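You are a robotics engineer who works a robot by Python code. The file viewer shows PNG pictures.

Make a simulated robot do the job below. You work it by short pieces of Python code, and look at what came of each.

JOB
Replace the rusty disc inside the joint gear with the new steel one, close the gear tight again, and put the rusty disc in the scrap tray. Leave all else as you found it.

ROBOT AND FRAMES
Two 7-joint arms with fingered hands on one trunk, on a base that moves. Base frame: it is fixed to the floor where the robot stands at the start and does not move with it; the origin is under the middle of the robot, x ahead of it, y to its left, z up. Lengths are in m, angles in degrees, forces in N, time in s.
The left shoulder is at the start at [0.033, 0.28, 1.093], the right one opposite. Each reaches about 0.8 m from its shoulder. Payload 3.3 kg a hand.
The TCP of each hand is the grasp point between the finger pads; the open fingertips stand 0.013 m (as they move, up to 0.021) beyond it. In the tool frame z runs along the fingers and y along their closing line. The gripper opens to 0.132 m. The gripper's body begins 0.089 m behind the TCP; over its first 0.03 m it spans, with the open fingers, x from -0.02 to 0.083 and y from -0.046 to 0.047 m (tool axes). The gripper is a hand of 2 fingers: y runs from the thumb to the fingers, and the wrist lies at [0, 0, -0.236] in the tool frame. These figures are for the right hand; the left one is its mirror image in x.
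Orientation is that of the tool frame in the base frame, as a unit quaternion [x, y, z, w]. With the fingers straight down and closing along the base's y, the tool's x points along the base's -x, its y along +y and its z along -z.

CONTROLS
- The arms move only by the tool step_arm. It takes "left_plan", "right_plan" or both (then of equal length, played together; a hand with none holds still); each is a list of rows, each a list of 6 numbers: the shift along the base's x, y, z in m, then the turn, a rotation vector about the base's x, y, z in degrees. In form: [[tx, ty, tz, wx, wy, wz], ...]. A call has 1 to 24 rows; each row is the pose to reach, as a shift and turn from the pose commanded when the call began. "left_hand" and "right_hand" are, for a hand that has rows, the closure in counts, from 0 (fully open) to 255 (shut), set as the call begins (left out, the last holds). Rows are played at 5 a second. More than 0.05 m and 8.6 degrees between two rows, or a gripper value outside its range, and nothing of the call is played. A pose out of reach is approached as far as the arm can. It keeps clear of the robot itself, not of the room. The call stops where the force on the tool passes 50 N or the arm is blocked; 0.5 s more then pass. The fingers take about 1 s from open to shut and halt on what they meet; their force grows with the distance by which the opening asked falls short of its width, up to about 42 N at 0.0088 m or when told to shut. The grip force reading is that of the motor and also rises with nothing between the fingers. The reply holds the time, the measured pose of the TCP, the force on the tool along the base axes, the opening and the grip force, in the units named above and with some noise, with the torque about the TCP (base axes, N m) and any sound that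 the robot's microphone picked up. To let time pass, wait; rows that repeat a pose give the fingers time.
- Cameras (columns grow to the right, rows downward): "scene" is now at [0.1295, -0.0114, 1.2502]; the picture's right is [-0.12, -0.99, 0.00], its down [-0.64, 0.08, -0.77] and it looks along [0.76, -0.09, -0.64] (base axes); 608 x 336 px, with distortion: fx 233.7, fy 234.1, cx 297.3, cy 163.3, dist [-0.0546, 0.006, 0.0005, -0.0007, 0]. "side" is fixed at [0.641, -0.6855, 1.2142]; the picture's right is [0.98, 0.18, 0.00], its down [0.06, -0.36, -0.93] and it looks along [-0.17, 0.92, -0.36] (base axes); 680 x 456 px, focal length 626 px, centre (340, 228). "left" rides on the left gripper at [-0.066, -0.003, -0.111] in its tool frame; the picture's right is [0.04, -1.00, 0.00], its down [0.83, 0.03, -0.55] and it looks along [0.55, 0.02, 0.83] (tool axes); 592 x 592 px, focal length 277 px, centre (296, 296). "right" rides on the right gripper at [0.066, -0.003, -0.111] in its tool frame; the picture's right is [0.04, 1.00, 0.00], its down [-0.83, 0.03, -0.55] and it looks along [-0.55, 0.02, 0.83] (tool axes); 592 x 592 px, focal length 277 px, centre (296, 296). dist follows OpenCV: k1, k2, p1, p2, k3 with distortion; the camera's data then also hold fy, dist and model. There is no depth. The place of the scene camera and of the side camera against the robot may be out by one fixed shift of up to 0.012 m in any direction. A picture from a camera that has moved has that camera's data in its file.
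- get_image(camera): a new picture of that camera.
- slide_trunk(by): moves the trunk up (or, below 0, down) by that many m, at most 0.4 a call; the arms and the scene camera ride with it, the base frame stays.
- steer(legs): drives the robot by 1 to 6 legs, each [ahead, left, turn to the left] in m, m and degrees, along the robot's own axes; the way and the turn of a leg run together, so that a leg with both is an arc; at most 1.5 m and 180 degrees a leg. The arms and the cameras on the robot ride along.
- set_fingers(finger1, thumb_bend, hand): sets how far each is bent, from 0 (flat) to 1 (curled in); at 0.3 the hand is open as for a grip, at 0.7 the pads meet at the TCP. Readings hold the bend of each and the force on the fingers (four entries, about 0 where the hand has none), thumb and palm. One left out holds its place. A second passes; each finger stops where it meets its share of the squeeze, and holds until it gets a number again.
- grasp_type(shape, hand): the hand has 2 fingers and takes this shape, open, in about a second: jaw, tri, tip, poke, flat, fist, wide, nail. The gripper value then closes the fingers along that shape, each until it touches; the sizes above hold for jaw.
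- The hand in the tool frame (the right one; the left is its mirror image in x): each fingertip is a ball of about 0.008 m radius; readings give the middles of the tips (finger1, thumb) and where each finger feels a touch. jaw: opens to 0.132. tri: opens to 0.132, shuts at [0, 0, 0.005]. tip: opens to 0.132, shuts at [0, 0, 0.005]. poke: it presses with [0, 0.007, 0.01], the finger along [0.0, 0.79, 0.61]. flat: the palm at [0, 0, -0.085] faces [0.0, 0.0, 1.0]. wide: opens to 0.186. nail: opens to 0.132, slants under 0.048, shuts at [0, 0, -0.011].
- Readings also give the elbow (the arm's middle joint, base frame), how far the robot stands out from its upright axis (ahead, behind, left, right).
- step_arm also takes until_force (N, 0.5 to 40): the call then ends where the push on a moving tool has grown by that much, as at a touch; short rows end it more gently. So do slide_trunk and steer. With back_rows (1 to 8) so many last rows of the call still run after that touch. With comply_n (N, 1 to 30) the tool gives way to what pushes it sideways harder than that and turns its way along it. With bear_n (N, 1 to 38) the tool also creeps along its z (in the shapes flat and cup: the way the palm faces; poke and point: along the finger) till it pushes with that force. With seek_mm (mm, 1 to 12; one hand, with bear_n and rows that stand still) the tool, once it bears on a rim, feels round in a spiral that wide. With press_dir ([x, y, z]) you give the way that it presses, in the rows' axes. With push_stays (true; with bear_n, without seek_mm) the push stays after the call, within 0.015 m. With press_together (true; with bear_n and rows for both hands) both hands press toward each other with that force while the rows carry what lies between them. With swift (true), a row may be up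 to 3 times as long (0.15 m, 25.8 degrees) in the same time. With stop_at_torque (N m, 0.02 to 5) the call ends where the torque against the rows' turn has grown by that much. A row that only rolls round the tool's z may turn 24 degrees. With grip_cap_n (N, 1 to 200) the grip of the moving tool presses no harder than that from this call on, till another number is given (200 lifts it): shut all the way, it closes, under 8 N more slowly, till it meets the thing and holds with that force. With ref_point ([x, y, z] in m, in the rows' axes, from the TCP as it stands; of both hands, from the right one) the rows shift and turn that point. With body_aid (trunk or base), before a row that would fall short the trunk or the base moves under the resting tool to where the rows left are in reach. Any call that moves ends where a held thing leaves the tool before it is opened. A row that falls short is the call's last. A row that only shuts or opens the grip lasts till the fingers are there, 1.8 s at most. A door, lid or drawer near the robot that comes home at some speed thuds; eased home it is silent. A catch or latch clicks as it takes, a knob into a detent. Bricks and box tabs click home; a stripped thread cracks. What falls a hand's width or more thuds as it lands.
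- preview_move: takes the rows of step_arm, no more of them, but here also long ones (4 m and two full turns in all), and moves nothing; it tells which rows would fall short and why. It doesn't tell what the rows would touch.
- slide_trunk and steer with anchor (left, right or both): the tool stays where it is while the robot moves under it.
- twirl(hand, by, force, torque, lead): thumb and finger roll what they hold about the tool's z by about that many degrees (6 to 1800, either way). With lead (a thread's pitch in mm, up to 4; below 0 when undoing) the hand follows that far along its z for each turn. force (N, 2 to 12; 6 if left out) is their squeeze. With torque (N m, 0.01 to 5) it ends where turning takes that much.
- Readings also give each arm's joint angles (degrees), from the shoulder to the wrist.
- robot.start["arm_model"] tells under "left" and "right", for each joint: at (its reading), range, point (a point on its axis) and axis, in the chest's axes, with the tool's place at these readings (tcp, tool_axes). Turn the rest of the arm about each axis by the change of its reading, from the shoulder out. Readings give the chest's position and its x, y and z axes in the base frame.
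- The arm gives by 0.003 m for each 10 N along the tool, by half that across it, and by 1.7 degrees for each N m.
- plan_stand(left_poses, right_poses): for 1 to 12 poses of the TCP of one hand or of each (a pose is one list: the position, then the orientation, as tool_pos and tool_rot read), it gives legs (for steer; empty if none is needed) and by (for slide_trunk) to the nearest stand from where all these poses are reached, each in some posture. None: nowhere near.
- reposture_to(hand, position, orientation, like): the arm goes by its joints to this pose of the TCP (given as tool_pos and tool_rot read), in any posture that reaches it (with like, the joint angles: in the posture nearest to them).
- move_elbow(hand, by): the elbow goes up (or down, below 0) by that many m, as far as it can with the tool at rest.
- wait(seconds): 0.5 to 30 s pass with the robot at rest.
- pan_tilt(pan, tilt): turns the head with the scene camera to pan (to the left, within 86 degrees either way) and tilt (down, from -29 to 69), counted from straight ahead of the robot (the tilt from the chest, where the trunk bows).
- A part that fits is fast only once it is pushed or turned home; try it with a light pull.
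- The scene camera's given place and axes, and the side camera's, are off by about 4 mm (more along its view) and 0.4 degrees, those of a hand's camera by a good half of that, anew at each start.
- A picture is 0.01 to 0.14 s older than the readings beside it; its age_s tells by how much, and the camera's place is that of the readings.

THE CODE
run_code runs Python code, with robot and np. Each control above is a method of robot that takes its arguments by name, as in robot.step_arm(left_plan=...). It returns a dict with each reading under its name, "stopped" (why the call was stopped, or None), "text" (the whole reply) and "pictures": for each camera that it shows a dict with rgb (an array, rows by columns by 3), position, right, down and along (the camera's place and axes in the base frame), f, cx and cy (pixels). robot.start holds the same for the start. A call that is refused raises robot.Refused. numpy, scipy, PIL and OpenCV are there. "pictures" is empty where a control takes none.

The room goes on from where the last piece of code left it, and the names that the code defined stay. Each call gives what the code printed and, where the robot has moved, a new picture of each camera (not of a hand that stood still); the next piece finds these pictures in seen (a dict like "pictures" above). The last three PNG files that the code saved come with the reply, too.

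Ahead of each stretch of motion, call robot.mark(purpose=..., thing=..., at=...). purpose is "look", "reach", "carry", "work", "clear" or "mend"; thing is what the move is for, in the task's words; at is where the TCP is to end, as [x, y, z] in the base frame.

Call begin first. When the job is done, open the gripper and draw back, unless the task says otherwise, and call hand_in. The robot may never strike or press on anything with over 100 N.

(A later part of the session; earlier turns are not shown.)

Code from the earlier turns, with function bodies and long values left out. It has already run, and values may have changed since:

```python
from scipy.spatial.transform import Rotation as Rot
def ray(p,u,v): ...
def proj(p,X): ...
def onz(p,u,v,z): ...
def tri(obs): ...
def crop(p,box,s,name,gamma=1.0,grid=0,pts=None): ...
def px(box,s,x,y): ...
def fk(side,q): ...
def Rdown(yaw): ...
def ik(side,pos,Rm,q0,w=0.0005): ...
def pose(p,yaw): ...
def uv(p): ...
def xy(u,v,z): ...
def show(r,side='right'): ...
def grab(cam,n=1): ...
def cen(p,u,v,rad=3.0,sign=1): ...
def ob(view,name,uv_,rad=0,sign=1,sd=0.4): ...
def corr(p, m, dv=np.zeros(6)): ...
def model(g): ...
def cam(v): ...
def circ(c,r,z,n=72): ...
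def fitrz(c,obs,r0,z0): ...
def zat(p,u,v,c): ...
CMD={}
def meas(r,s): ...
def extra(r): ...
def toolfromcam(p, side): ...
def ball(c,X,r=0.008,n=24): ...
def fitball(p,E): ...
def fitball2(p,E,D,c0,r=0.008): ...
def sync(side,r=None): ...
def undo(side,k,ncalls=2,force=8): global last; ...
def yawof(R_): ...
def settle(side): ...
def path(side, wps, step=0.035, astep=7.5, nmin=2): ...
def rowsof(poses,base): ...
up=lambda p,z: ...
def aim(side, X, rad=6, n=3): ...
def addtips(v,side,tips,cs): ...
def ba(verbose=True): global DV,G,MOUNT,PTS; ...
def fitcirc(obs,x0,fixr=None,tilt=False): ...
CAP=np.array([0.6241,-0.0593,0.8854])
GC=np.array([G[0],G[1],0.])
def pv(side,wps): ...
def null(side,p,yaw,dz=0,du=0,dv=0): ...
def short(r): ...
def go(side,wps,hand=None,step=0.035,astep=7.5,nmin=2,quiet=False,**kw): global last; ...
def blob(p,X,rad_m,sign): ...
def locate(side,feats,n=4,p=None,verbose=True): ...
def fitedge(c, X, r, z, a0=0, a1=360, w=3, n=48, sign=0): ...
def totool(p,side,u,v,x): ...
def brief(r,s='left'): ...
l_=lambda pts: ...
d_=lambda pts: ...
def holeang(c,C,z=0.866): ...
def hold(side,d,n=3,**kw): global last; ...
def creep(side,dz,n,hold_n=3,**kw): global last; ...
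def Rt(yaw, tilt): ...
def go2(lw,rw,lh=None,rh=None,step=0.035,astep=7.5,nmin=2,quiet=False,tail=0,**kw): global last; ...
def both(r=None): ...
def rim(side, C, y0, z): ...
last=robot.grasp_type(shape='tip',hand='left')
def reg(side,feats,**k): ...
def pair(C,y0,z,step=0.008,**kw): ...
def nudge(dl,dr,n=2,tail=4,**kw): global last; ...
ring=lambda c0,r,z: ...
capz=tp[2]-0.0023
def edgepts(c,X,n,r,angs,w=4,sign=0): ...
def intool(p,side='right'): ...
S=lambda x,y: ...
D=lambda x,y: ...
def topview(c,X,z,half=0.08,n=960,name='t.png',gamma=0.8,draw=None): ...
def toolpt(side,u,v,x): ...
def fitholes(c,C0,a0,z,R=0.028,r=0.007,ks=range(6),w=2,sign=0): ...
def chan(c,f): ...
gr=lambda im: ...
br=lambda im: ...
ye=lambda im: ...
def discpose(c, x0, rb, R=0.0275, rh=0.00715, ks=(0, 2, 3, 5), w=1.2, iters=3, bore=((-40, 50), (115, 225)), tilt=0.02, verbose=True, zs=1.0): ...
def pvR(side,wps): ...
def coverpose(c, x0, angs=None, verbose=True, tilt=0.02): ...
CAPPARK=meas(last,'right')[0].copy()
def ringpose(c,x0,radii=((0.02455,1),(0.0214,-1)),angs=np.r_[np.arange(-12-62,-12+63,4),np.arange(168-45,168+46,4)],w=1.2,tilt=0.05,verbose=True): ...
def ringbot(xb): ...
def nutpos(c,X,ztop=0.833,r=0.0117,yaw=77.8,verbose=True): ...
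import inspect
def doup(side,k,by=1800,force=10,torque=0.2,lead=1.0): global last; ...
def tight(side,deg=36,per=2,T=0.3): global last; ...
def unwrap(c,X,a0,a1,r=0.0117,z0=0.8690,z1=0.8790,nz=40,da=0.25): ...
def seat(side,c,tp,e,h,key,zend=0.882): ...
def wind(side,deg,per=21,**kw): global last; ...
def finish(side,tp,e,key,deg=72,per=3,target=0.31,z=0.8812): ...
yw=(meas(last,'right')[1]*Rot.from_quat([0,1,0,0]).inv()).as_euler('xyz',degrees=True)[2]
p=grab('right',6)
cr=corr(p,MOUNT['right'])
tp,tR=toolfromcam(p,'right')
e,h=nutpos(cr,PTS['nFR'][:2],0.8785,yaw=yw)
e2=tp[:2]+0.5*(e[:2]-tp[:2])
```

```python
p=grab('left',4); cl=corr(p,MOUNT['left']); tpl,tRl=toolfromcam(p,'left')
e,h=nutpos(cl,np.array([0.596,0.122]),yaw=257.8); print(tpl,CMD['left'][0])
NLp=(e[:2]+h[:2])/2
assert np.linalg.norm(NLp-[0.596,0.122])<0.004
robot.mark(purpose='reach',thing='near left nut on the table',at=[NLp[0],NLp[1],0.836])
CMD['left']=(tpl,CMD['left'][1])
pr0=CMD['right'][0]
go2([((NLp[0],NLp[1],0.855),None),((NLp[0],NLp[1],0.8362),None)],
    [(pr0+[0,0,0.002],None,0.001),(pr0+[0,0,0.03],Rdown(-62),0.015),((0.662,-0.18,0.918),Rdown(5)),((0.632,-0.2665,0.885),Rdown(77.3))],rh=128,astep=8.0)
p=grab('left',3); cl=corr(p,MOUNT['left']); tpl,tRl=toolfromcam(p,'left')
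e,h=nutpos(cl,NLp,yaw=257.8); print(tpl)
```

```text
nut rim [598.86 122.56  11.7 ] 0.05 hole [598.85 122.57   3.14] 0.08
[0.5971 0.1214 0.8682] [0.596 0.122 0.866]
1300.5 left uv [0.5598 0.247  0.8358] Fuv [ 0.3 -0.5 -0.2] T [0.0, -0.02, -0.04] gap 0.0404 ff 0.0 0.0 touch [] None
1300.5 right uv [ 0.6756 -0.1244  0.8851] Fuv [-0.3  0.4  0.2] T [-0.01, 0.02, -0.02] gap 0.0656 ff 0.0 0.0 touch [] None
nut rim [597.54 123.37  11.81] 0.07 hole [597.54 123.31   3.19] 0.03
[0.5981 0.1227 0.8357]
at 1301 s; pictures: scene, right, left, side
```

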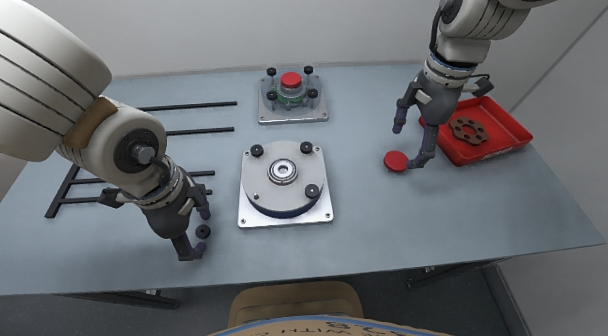

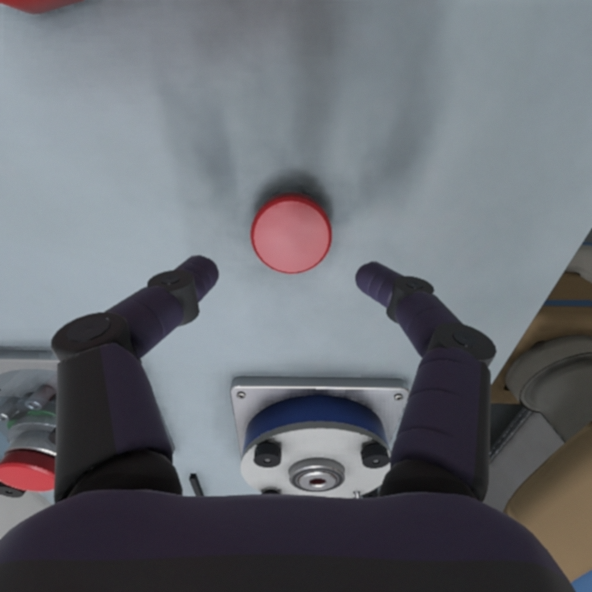

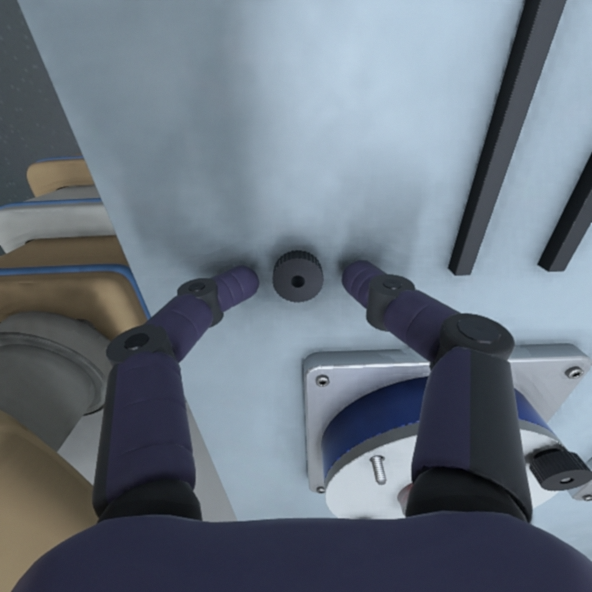

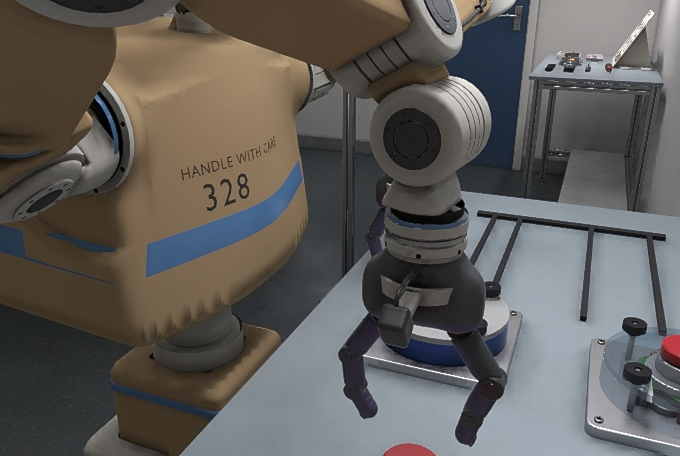

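```python
hold('left',[0,0.0003,0.0],5,left_hand=255,grip_cap_n=10)
robot.mark(purpose='carry',thing='near left nut to its stud',at=[0.6158,0.0207,0.8845])
p0=CMD['left'][0]
assert 0.016<last['left_finger_gap']<0.024
go('left',[(p0+[0,0,0.02],None,0.012),((0.602,0.10,0.895),None),((0.612,0.045,0.908),None),((0.6158,0.0207,0.905),None,0.02),((0.6158,0.0207,0.899),None,0.006)])
c,tp,tR=locate('left',['bNL','bFL','bNR'])
e,h=nutpos(c,tp[:2],tp[2]-0.003,yaw=257.8)
crop(c,(190,160,430,400),4,'a.png',gamma=0.7,pts=proj(c,np.array([PTS[k] for k in ('nNL','bNL','bNR')])))
```

```text
1302.7 pos [0.5996, 0.1221, 0.8358] rpy [-0.2  0.1 77.7] mF [0.09, -0.22, -0.04] T [0.03, 0.0, -0.01] gap 0.0184 grip 10.2 ff 9.5 9.6
     tips [[-0.2, 18.7, 4.9], [0.3, -16.0, 5.1]] touch [[0.5, 11.7, 4.9], [-0.7, -10.8, 4.6]] None
t 1305.4 stopped None
left pos [0.6142 0.0198 0.8972] rpy [-0.3  0.1 77.7] F [0.3, -0.3, 0.5] T [0.02, 0.0, 0.01] gap 0.0185 grip 9.8
   q [128.5, 0.6, -100.1, 110.3, -68.1, 28.6, 22.1] tips [[-0.0002, 0.0187, 0.0049], [0.0003, -0.016, 0.0051]] ff [9.5, 0.0, 0.1, 0.0, 9.5, 0.1]
   err mm [-1.6 -0.9 -1.8] ['stops so far: 6, the hardest at 70 N']
loc dv [ 1.5 -0.5 -0.3  0.1 -0.2  0.1] res [-0.   0.1  0.   0.1  0.2 -0.4] tool [0.615  0.0204 0.8966]
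nut rim [614.4   20.46  11.79] 0.07 hole [614.33  20.58   3.2 ] 0.02
at 1305 s; pictures: scene, left, side, a.png
```

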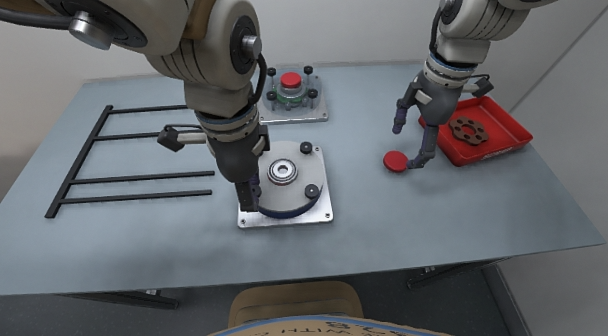

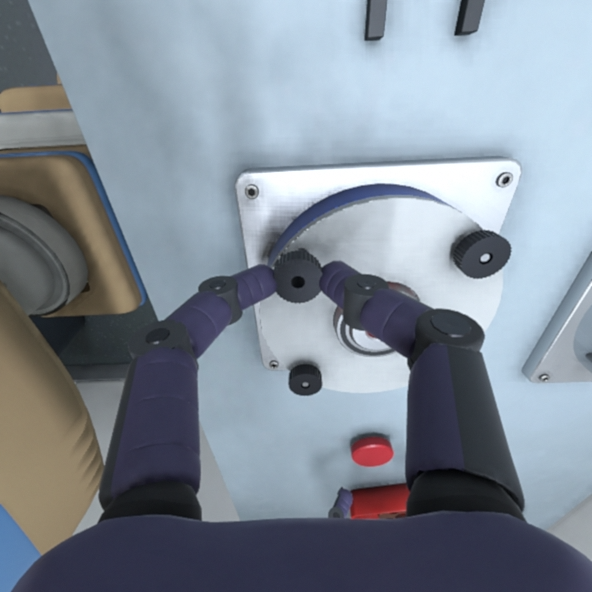

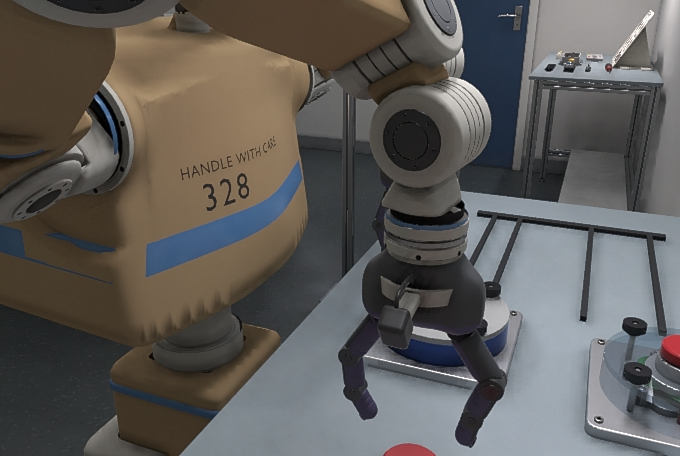

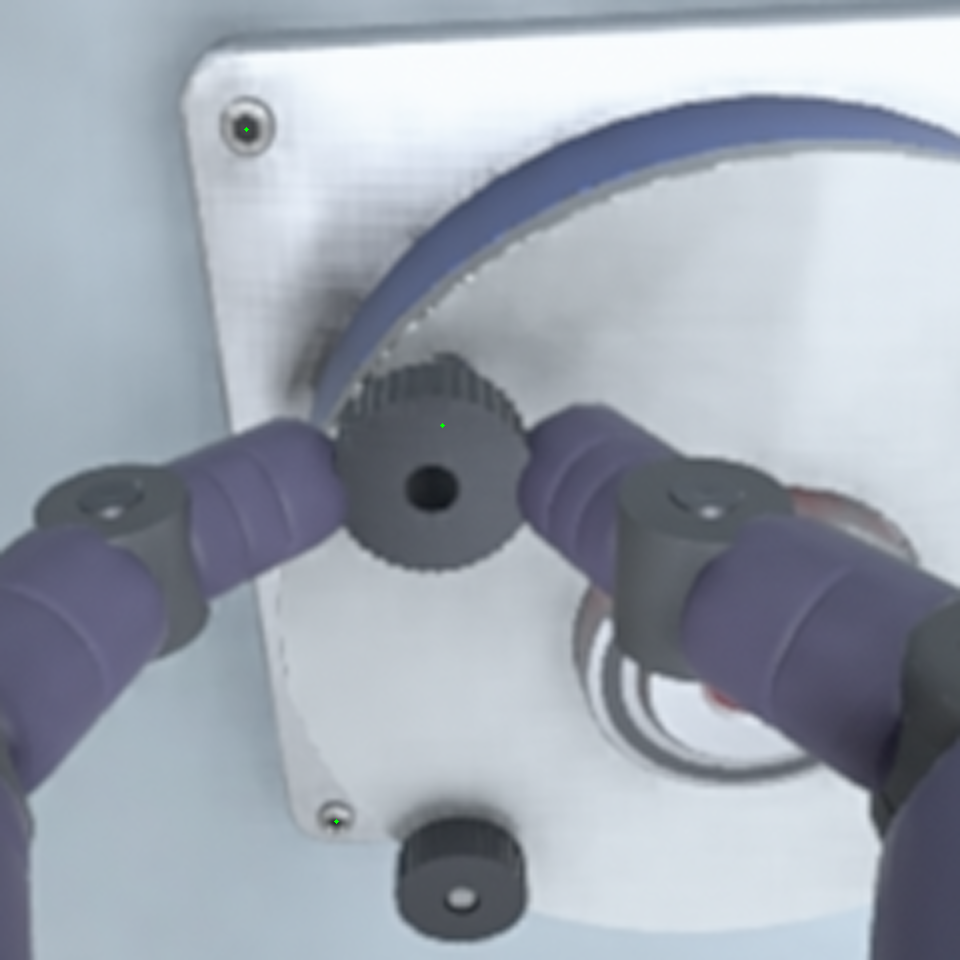

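```python
d=PTS['nNL'][:2]-(e[:2]+h[:2])/2
CMD['left']=(tp,CMD['left'][1]); x,y=tp[:2]+d
go('left',[((x,y,tp[2]-0.0008),None,0.001),((x,y,0.882),None,0.002)],until_force=3)
c,tp,tR=locate('left',['bNL','bFL','bNR'])
e,h=nutpos(c,tp[:2],tp[2]-0.003,yaw=257.8)
crop(c,(240,220,360,340),6,'a.png',gamma=0.7)
```

```text
t 1307.7 stopped stopped in row 9 (left hand): the force on the tool changed by as much as was asked; the commanded pose now lies on the row's line, as far along as the tool got
left pos [0.6153 0.0206 0.8901] rpy [-0.3  0.1 77.7] F [1.7, -1.3, -0.5] T [-0.02, -0.04, 0.02] gap 0.0185 grip 10.3
   q [127.6, 0.6, -100.5, 110.6, -67.9, 27.4, 22.3] tips [[0.0001, 0.0173, 0.0048], [0.0003, -0.016, 0.0051]] ff [8.7, 0.0, 0.0, 0.0, 10.5, 0.0]
   err mm [-1.1 -0.   8.1] ['stops so far: 6, the hardest at 70 N', "stopped in row 9 (left hand): the force on the tool changed by as much as was asked; the commanded pose now lies on the row's line, as far along as the tool got"]
loc dv [ 0.7  0.  -1.8  0.2 -0.   0.2] res [ 0.1 -0.  -0.2 -0.   0.4 -0.1] tool [0.6159 0.021  0.8894]
nut rim [615.48  20.29  11.52] 0.05 hole [615.64  21.28   3.28] 0.04
at 1308 s; pictures: scene, left, side, a.png
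```

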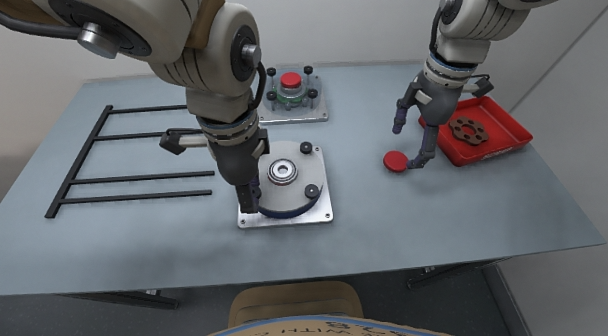

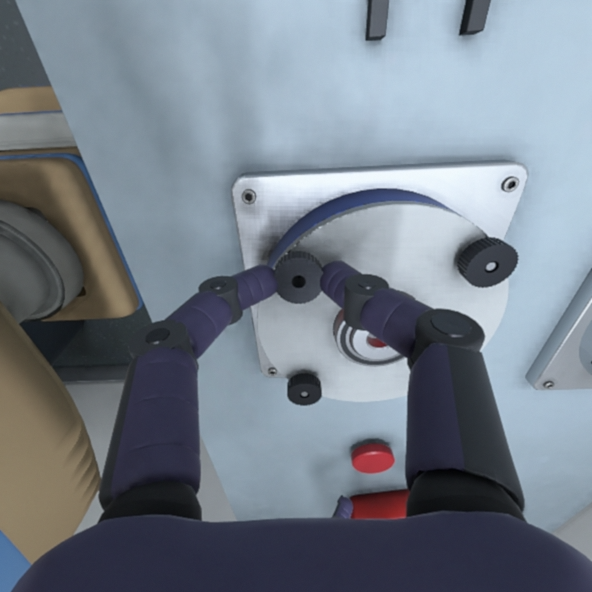

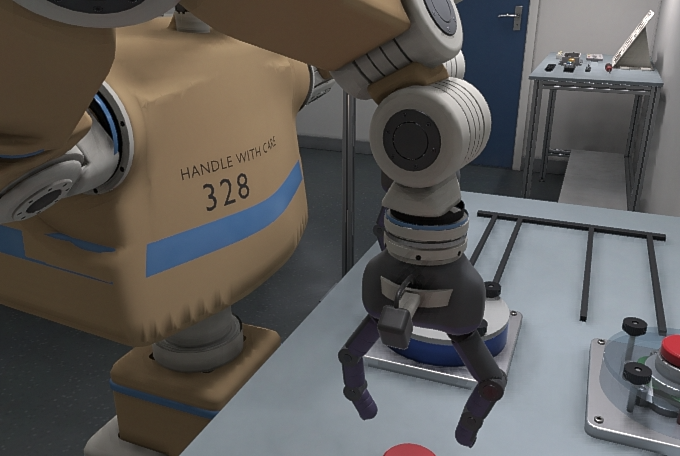

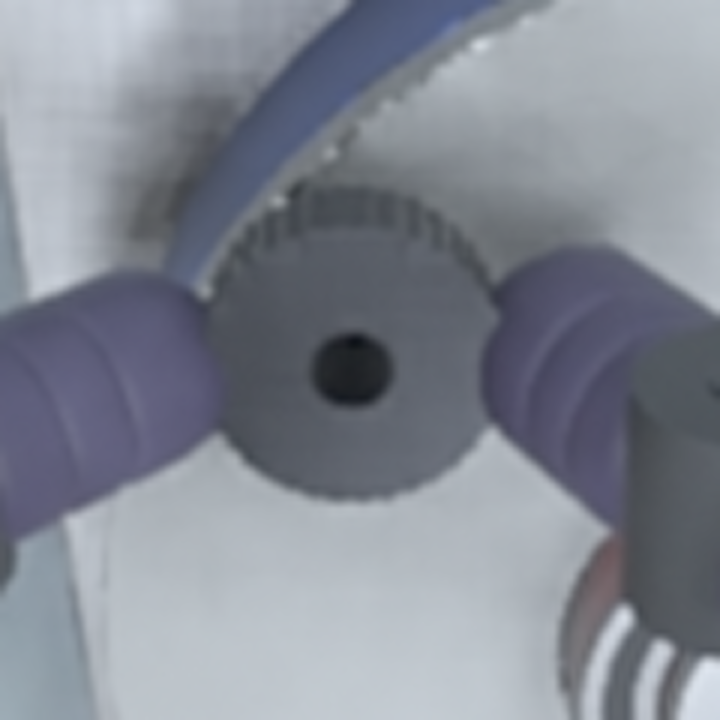

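```python
CMD['left']=(tp,CMD['left'][1]); x,y=tp[:2]+[0.0002,-0.0005]
go('left',[((x,y,tp[2]-0.0005),None,0.0005),((x,y,0.882),None,0.0012)],until_force=4)
c,tp,tR=locate('left',['bNL','bFL','bNR'])
e,h=nutpos(c,tp[:2],tp[2]-0.003,yaw=257.8)
crop(c,(240,220,360,340),6,'a.png',gamma=0.7)
```

```text
t 1310.1 stopped stopped in row 9 (left hand): the force on the tool changed by as much as was asked; the commanded pose now lies on the row's line, as far along as the tool got
left pos [0.6164 0.0198 0.8847] rpy [-0.3  0.1 77.5] F [0.8, -1.7, 0.8] T [-0.01, 0.01, -0.01] gap 0.0195 grip 10.1
   q [126.8, 0.2, -101.1, 110.4, -67.7, 26.5, 22.2] tips [[0.0001, 0.0173, 0.0048], [0.0003, -0.016, 0.0051]] ff [9.8, 0.0, 0.0, 0.1, 10.5, 0.0]
   err mm [ 0.3 -0.7  2.7] ['stops so far: 6, the hardest at 70 N', "stopped in row 9 (left hand): the force on the tool changed by as much as was asked; the commanded pose now lies on the row's line, as far along as the tool got"]
loc dv [ 0.2  0.6 -0.6  0.3 -0.1 -0.1] res [ 0.1 -0.  -0.   0.  -0.1 -0.3] tool [0.6161 0.02   0.8838]
nut rim [615.56  19.47  11.77] 0.05 hole [615.6   19.52   3.12] 0.08
at 1310 s; pictures: scene, left, side, a.png
```

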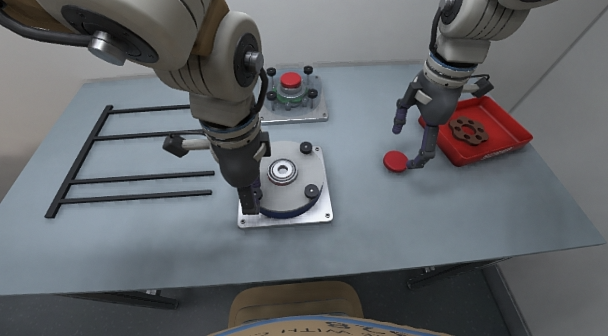

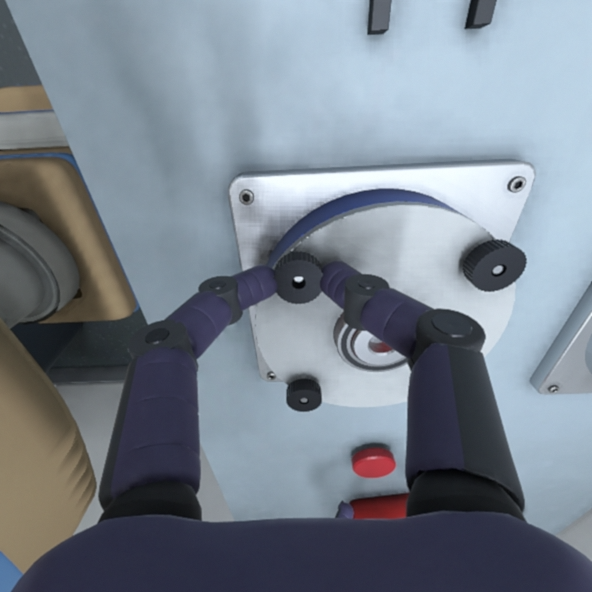

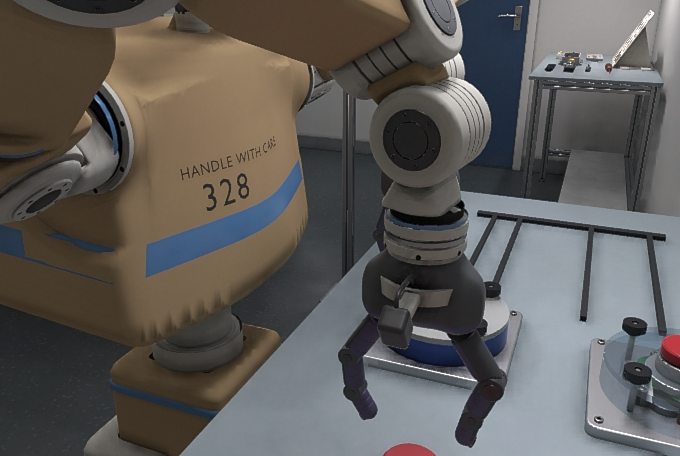

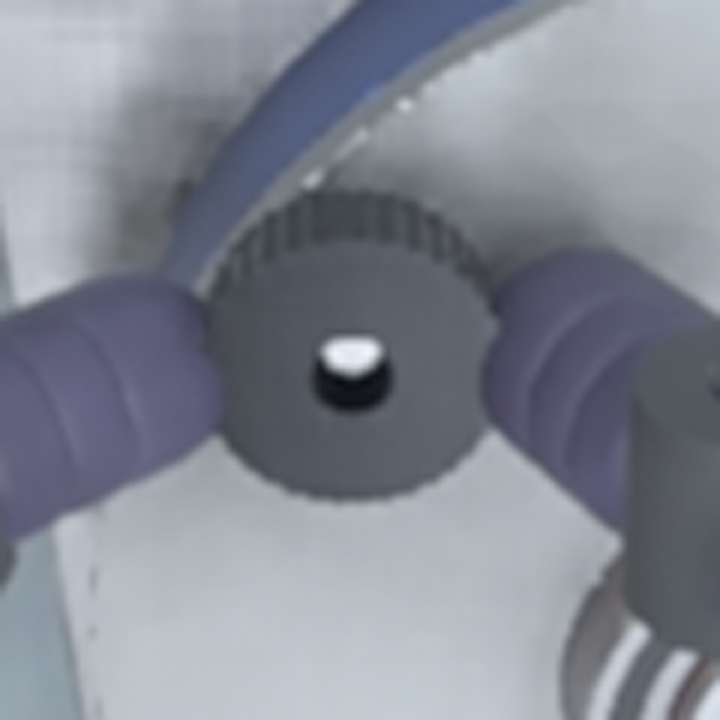

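```python
robot.mark(purpose='work',thing='near left nut of the joint gear',at=[0.6158,0.0207,0.8812])
r=doup('left','NL',by=1500,lead=0.6,torque=0.2)
```

```text
t 1370.2 stopped None
left pos [0.6166 0.0202 0.8807] rpy [   0.1    0.3 -103.2] F [0.1, 0.2, 1.1] T [0.02, -0.02, 0.03] gap 0.0286 grip 0.1
   q [123.3, 0.1, -97.7, 109.5, -72.8, 24.9, -159.8] tips [[-0.0004, 0.0223, 0.0047], [0.0001, -0.0222, 0.0052]] ff [0.1, 0.0, 0.0, 0.1, 0.1, 0.0]
['stops so far: 6, the hardest at 70 N', 'fingers rolled: 1080.0', 'strokes: 7'] total 1080.0 57
at 1370 s; pictures: scene, left, side
```

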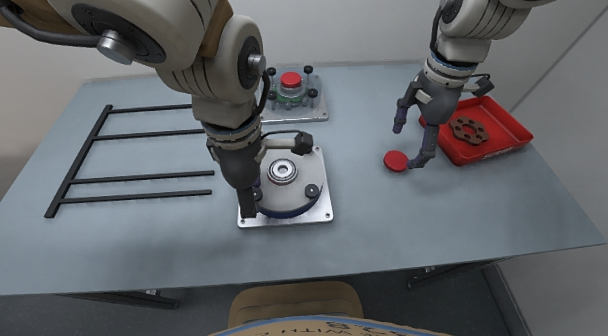

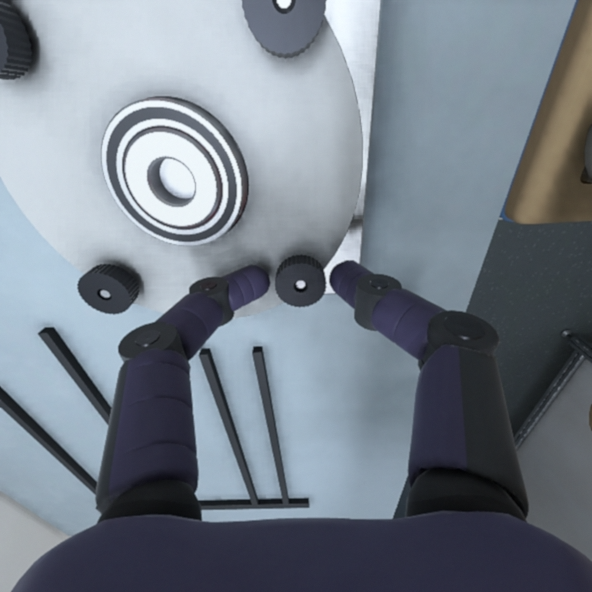

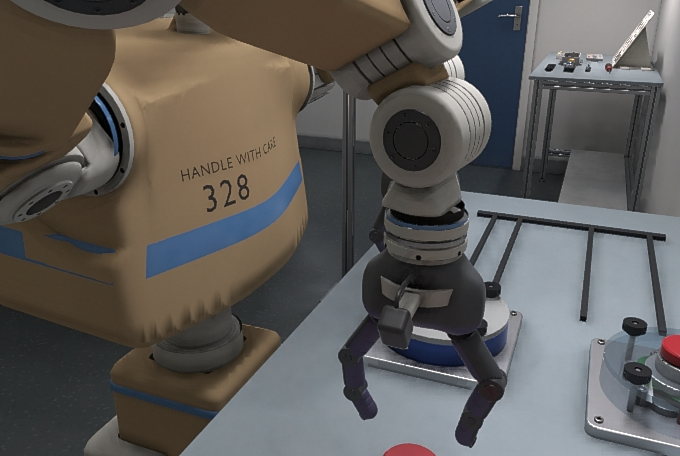

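```python
r=doup('left','NL',by=400,lead=0.1,torque=0.2)
yw=(meas(last,'left')[1]*Rot.from_quat([0,1,0,0]).inv()).as_euler('xyz',degrees=True)[2]
p=grab('left',6); cl=corr(p,MOUNT['left']); tp,tR=toolfromcam(p,'left')
e,h=nutpos(cl,PTS['nNL'][:2],0.8785,yaw=yw+180); print(tp)
crop(cl,(260,240,340,315),10,'a.png',gamma=0.5)
```

```text
t 1413.2 stopped None
left pos [0.6166 0.02   0.8811] rpy [ 0.4  0.2 36.2] F [0.5, -0.3, 0.0] T [-0.02, -0.01, 0.01] gap 0.0422 grip 0.1
   q [117.5, 0.5, -91.1, 107.7, -81.6, 22.5, -22.9] tips [[0.0003, 0.0296, 0.0046], [0.0002, -0.03, 0.005]] ff [0.1, 0.0, 0.0, 0.0, 0.0, 0.0]
['stops so far: 6, the hardest at 70 N', 'fingers rolled: 400.0', 'strokes: 4'] total 1480.0 91
nut rim [615.88  20.41  11.64] 0.05 hole [616.06  20.41   3.22] 0.07
[0.6166 0.0202 0.8806]
at 1413 s; pictures: scene, left, side, a.png
```

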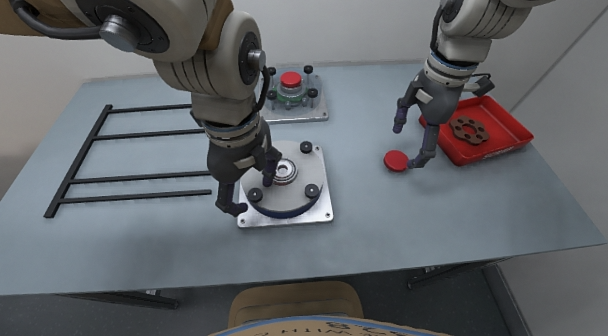

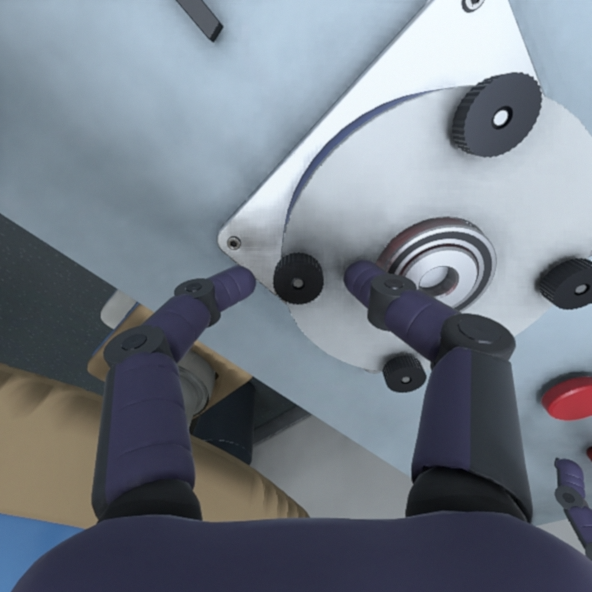

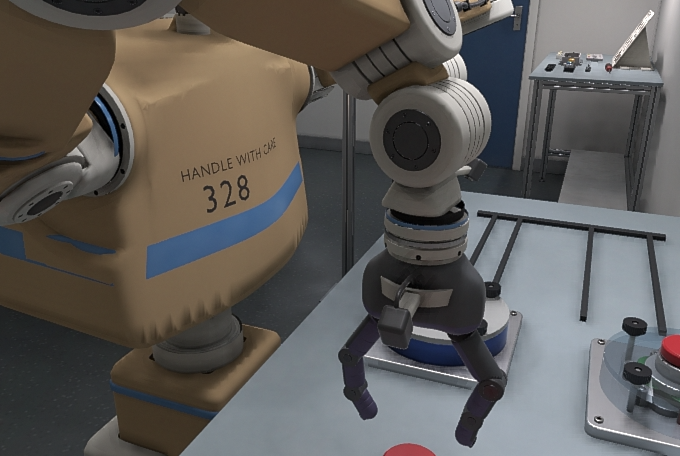

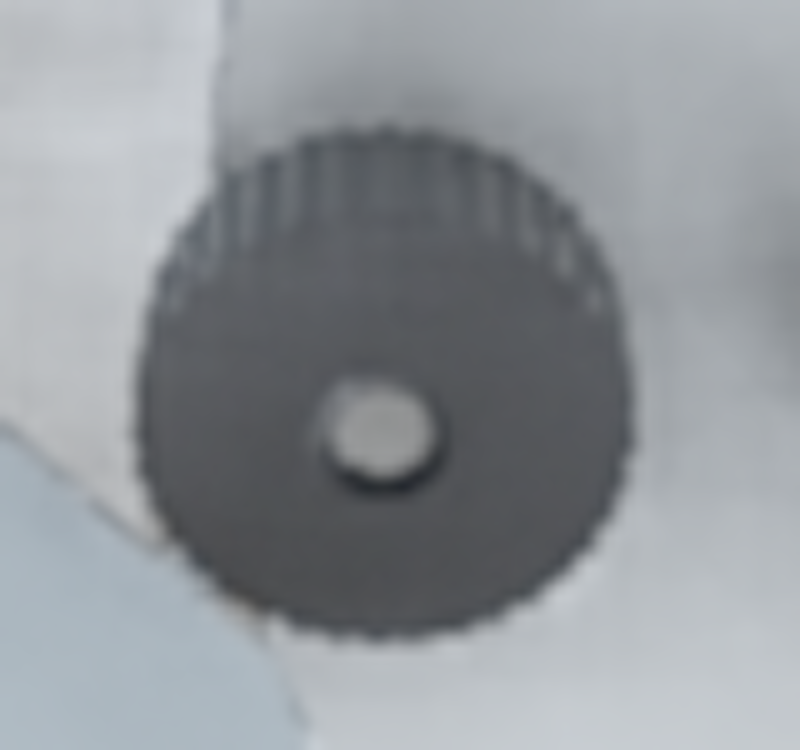

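```python
e2=tp[:2]+0.4*(e[:2]-tp[:2])
finish('left',tp,e2,'nNL',deg=96,per=4,target=0.32,z=tp[2]+0.0003)
```

```text
1415.3 pos [0.6157, 0.0197, 0.8809] rpy [ 0.4  0.2 36.1] mF [1.1, -1.27, -0.11] T [-0.02, 0.0, -0.05] gap 0.0197 grip 30.1 ff 26.1 28.9
     tips [[0.0, 15.9, 4.1], [-0.3, -15.7, 4.0]] touch [[-0.1, 12.4, 4.1], [-1.1, -11.7, 4.2]] None
t 1422.7 stopped None
left pos [0.6156 0.0195 0.8809] rpy [  0.4   0.6 -59.2] F [-0.4, -0.6, 0.3] T [-0.01, -0.01, 0.28] gap 0.02 grip 30.3
   q [130.6, -1.4, -105.5, 110.3, -62.1, 28.9, -113.4] tips [[0.0, 0.0159, 0.0041], [-0.0003, -0.0157, 0.004]] ff [28.6, 0.0, 0.0, 0.0, 30.0, 0.0]
turned 95.3 ["left joints allow a turn about the tool's z of: [60.0, -290.0]", 'stops so far: 6, the hardest at 70 N']
[[-0.0004, 0.0125, 0.0044], [0.001, -0.0109, 0.0038]]
at 1423 s; pictures: scene, left, side
```

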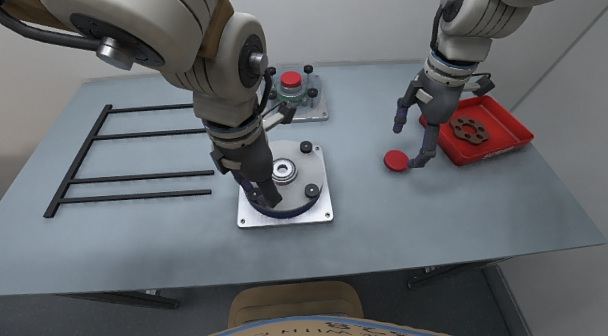

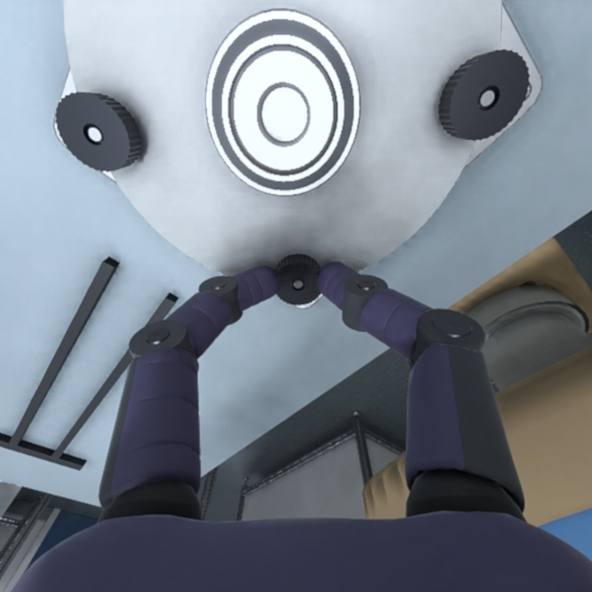

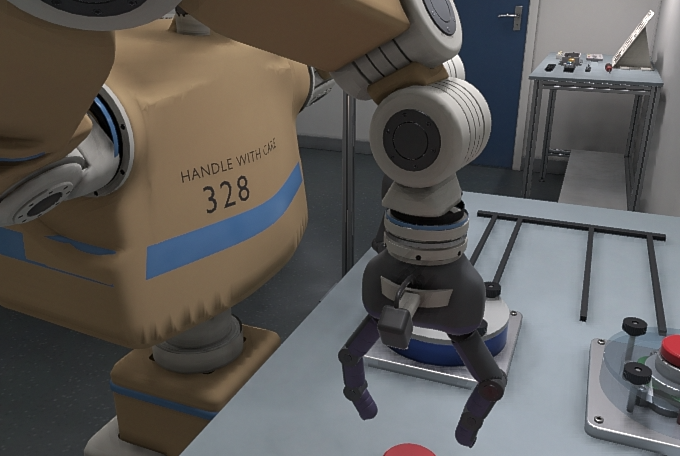

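```python
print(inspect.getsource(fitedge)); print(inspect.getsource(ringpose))
p=grab('left',6); cl=corr(p,MOUNT['left']); tp,tR=toolfromcam(p,'left'); print(tp)
for k in ('nFL','nNR','nNL'):
    X=PTS[k]; 
    h,m=fitedge(cl,X[:2],0.0117,0.8785,a0=120-40,a1=120+40,w=3,sign=1) if False else (None,None)
topview(cl,np.array(GC),0.8755,half=0.04,n=800,name='a.png',gamma=1.5)
pr=grab('right',6); cr=corr(pr,MOUNT['right']); tpr,tRr=toolfromcam(pr,'right'); print(tpr)
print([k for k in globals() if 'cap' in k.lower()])
topview(cr,np.array(CAPPARK),0.8395,half=0.04,n=800,name='b.png')
```

```text
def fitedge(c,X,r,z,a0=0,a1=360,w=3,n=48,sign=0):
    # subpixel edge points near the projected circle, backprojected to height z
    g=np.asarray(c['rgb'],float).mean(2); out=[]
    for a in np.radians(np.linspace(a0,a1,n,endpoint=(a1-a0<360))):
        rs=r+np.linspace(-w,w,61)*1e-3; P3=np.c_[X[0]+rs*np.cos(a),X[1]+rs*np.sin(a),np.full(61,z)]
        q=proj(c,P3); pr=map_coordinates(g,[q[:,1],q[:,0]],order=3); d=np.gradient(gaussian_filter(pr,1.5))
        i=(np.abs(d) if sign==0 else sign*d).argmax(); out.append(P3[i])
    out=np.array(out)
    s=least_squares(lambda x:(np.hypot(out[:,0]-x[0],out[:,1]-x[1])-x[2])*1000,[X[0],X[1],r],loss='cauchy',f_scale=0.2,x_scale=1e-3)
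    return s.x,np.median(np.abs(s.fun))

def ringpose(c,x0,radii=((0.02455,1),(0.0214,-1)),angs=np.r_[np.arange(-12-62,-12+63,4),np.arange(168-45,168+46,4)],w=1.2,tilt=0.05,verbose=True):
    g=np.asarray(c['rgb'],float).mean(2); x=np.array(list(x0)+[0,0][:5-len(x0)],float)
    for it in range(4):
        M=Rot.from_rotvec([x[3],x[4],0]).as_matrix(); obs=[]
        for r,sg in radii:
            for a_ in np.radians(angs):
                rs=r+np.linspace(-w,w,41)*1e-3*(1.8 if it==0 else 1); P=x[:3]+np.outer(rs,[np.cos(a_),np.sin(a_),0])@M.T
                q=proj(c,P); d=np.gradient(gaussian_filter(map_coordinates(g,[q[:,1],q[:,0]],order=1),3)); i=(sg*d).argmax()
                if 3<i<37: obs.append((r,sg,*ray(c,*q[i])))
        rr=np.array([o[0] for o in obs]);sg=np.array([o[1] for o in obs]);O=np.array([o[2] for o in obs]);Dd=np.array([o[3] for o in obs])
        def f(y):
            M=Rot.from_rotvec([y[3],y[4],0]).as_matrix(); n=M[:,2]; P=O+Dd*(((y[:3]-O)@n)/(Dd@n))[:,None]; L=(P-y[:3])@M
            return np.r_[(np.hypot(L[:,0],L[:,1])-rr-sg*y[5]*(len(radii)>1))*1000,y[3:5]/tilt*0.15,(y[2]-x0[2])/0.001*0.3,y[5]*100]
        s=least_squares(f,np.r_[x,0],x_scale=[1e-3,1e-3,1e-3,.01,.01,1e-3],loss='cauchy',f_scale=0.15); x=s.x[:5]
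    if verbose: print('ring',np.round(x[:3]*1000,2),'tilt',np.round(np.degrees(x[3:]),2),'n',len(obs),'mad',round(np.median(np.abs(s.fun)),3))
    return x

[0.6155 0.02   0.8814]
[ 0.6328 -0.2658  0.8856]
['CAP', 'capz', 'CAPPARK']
at 1423 s; pictures: a.png, b.png
```

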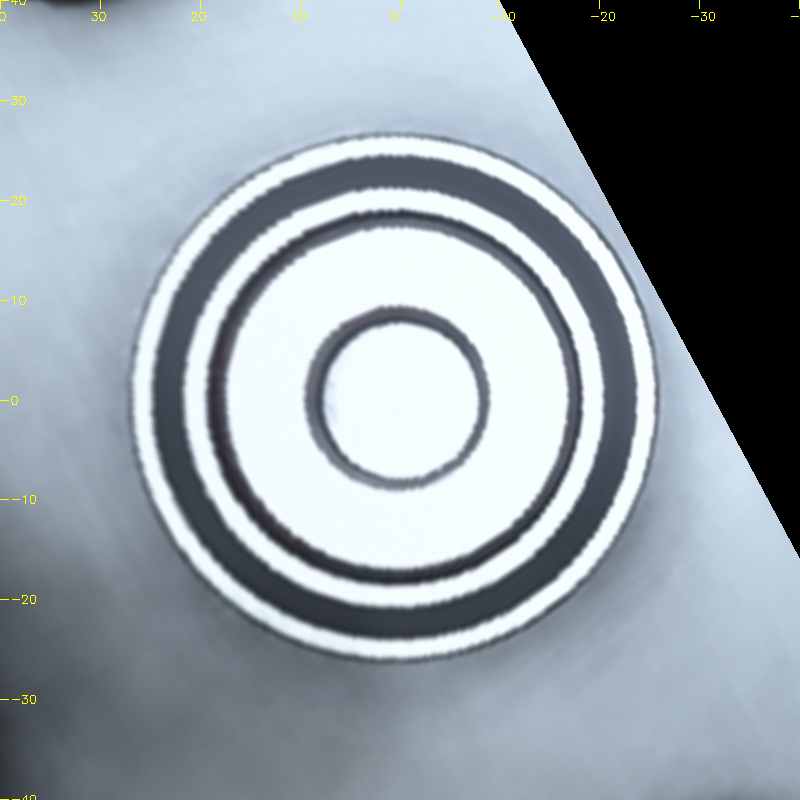

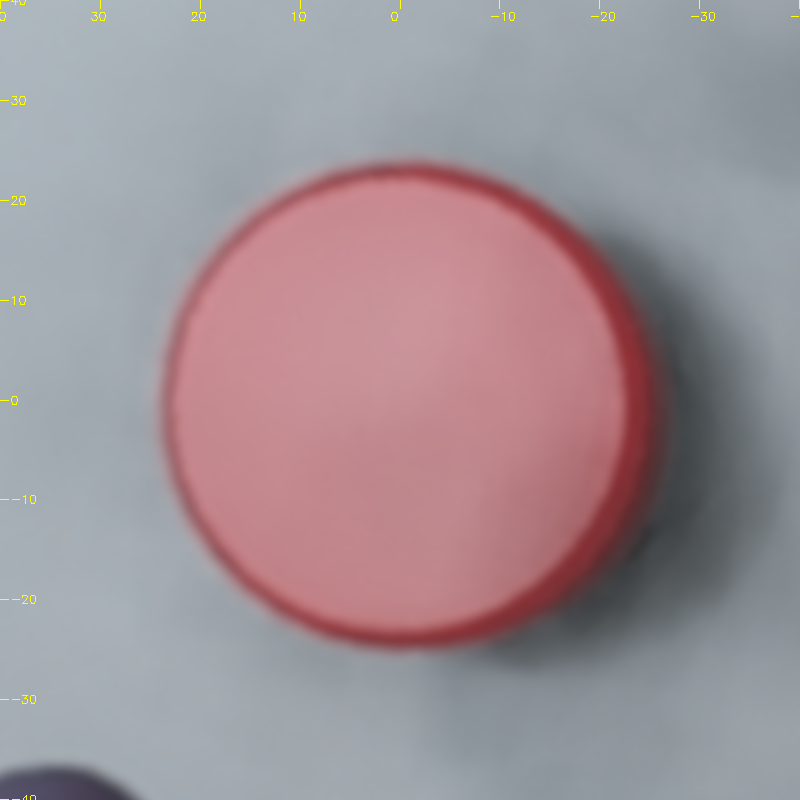

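```python
print(CAP,capz,CAPPARK)
cc,m=fitedge(cr,np.array(CAPPARK)[:2],0.0226,0.8395,w=1.2,sign=-1); print(cc,m)
robot.mark(purpose='reach',thing='red cap of the joint gear',at=[cc[0],cc[1],0.8375])
CMD['right']=(tpr,CMD['right'][1])
pl0=CMD['left'][0]
go2([(pl0+[0,0,0.002],None,0.001),(pl0+[0,0,0.035],Rdown(-52),0.015),((0.605,0.12,0.95),Rdown(-10)),((0.61,0.27,0.97),Rdown(40))],
    [((cc[0],cc[1],0.8375),None)],lh=150,astep=8.0)
pr=grab('right',4); cr=corr(pr,MOUNT['right']); tpr,tRr=toolfromcam(pr,'right'); print(tpr)
cc,m=fitedge(cr,cc[:2],0.0226,0.8395,w=1.2,sign=-1); print(cc,m)
topview(cr,tpr,0.8395,half=0.05,n=800,name='b.png')
```

```text
[ 0.6241 -0.0593  0.8854] 0.9116304591831785 [ 0.632  -0.2665  0.8373]
[ 0.6315 -0.2664  0.0225] 0.04953224497123744
1427.9 left uv [0.5384 0.3951 0.9697] Fuv [-0.1  0.2 -0.4] T [0.05, 0.01, -0.03] gap 0.0553 ff 0.0 0.0 touch [] None
1427.9 right uv [ 0.6749 -0.1253  0.838 ] Fuv [-0.6 -1.4 -1.1] T [0.0, -0.02, -0.01] gap 0.0656 ff 0.0 0.1 touch [] None
[ 0.6313 -0.2654  0.8378]
[ 0.6308 -0.2665  0.0223] 0.08754084034588369
at 1428 s; pictures: scene, right, left, side, b.png
```

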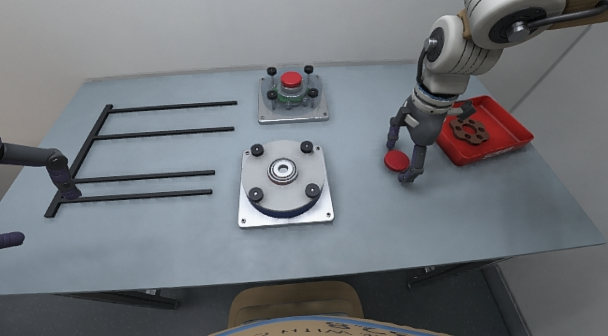

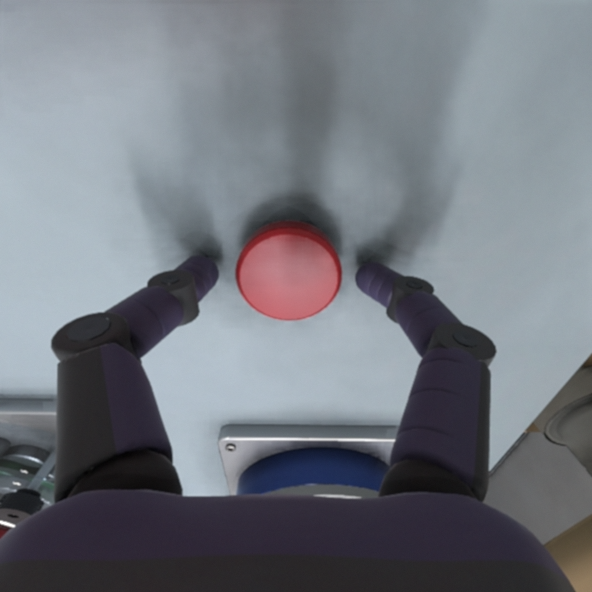

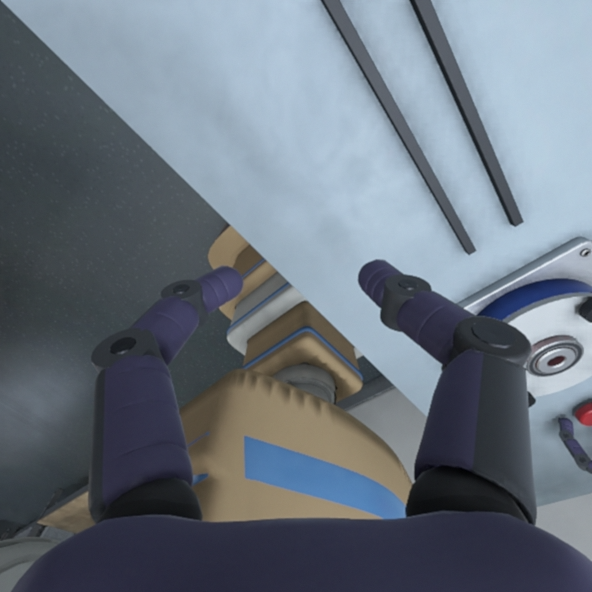

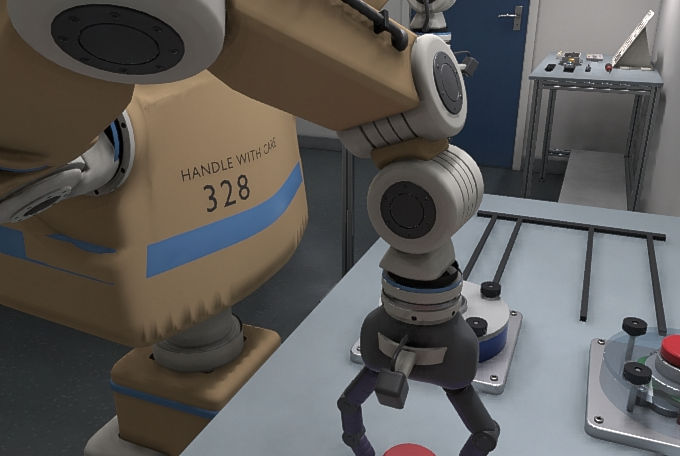

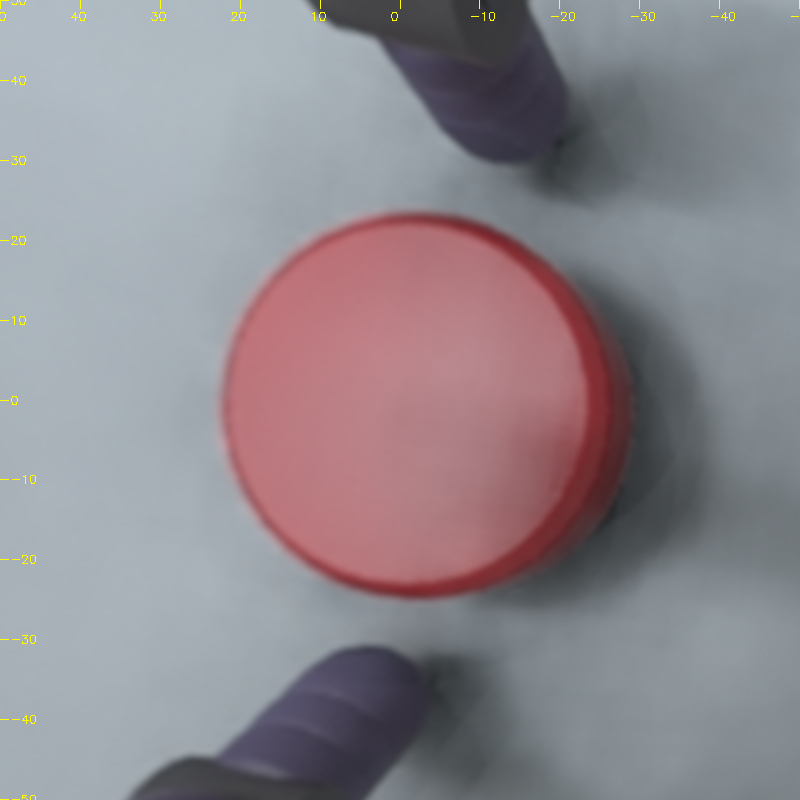

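```python
hold('right',[0,-0.0004,0],5,right_hand=255,grip_cap_n=22)
robot.mark(purpose='carry',thing='red cap to the hub of the joint gear',at=[0.6512,-0.035,0.8875])
p0=CMD['right'][0]
assert 0.040<last['right_finger_gap']<0.052
go('right',[(p0+[0,0,0.02],None,0.012),((0.636,-0.22,0.90),None),((0.647,-0.09,0.92),None),((0.6512,-0.035,0.915),None,0.02),((0.6512,-0.035,0.902),None,0.008)])
c,tp,tR=locate('right',['bFR','bNR'])
cc,m=fitedge(c,tp[:2],0.0225,tp[2]+0.0015,w=1.5,sign=-1); print(cc,m)
crop(c,(160,130,420,400),3.5,'a.png',gamma=0.7,pts=proj(c,np.array([PTS[k] for k in ('nFR','bFR','nNR','bNR','nFL','nNL')])))
```

```text
1429.7 pos [0.6326, -0.2662, 0.8377] rpy [ 0.  -0.2 76.9] mF [0.2, -0.2, -0.16] T [0.02, 0.0, -0.01] gap 0.0448 grip 21.9 ff 21.0 21.0
     tips [[0.2, 31.1, 5.0], [0.6, -28.8, 4.4]] touch [[-0.1, 26.2, 5.1], [-0.3, -23.7, 3.7]] None
t 1433.5 stopped None
right pos [ 0.6518 -0.0347  0.9013] rpy [ 0.  -0.2 76.9] F [0.7, 0.0, -0.8] T [-0.03, 0.02, -0.02] gap 0.0445 grip 22.0
   q [131.6, -11.1, -109.5, 88.0, -63.2, 37.6, 12.7] tips [[-0.0001, 0.0299, 0.0045], [0.0006, -0.0288, 0.0044]] ff [21.0, 0.0, 0.1, 0.1, 21.0, 0.1]
   err mm [ 0.6  0.3 -0.7] ['stops so far: 6, the hardest at 70 N']
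loc dv [-0.   1.3  0.3  0.1  0.   0.4] res [-0.1  0.4  0.1 -0.2] tool [ 0.6506 -0.0338  0.9015]
[ 0.6497 -0.0343  0.0226] 0.1140738929579499
at 1434 s; pictures: scene, right, side, a.png
```

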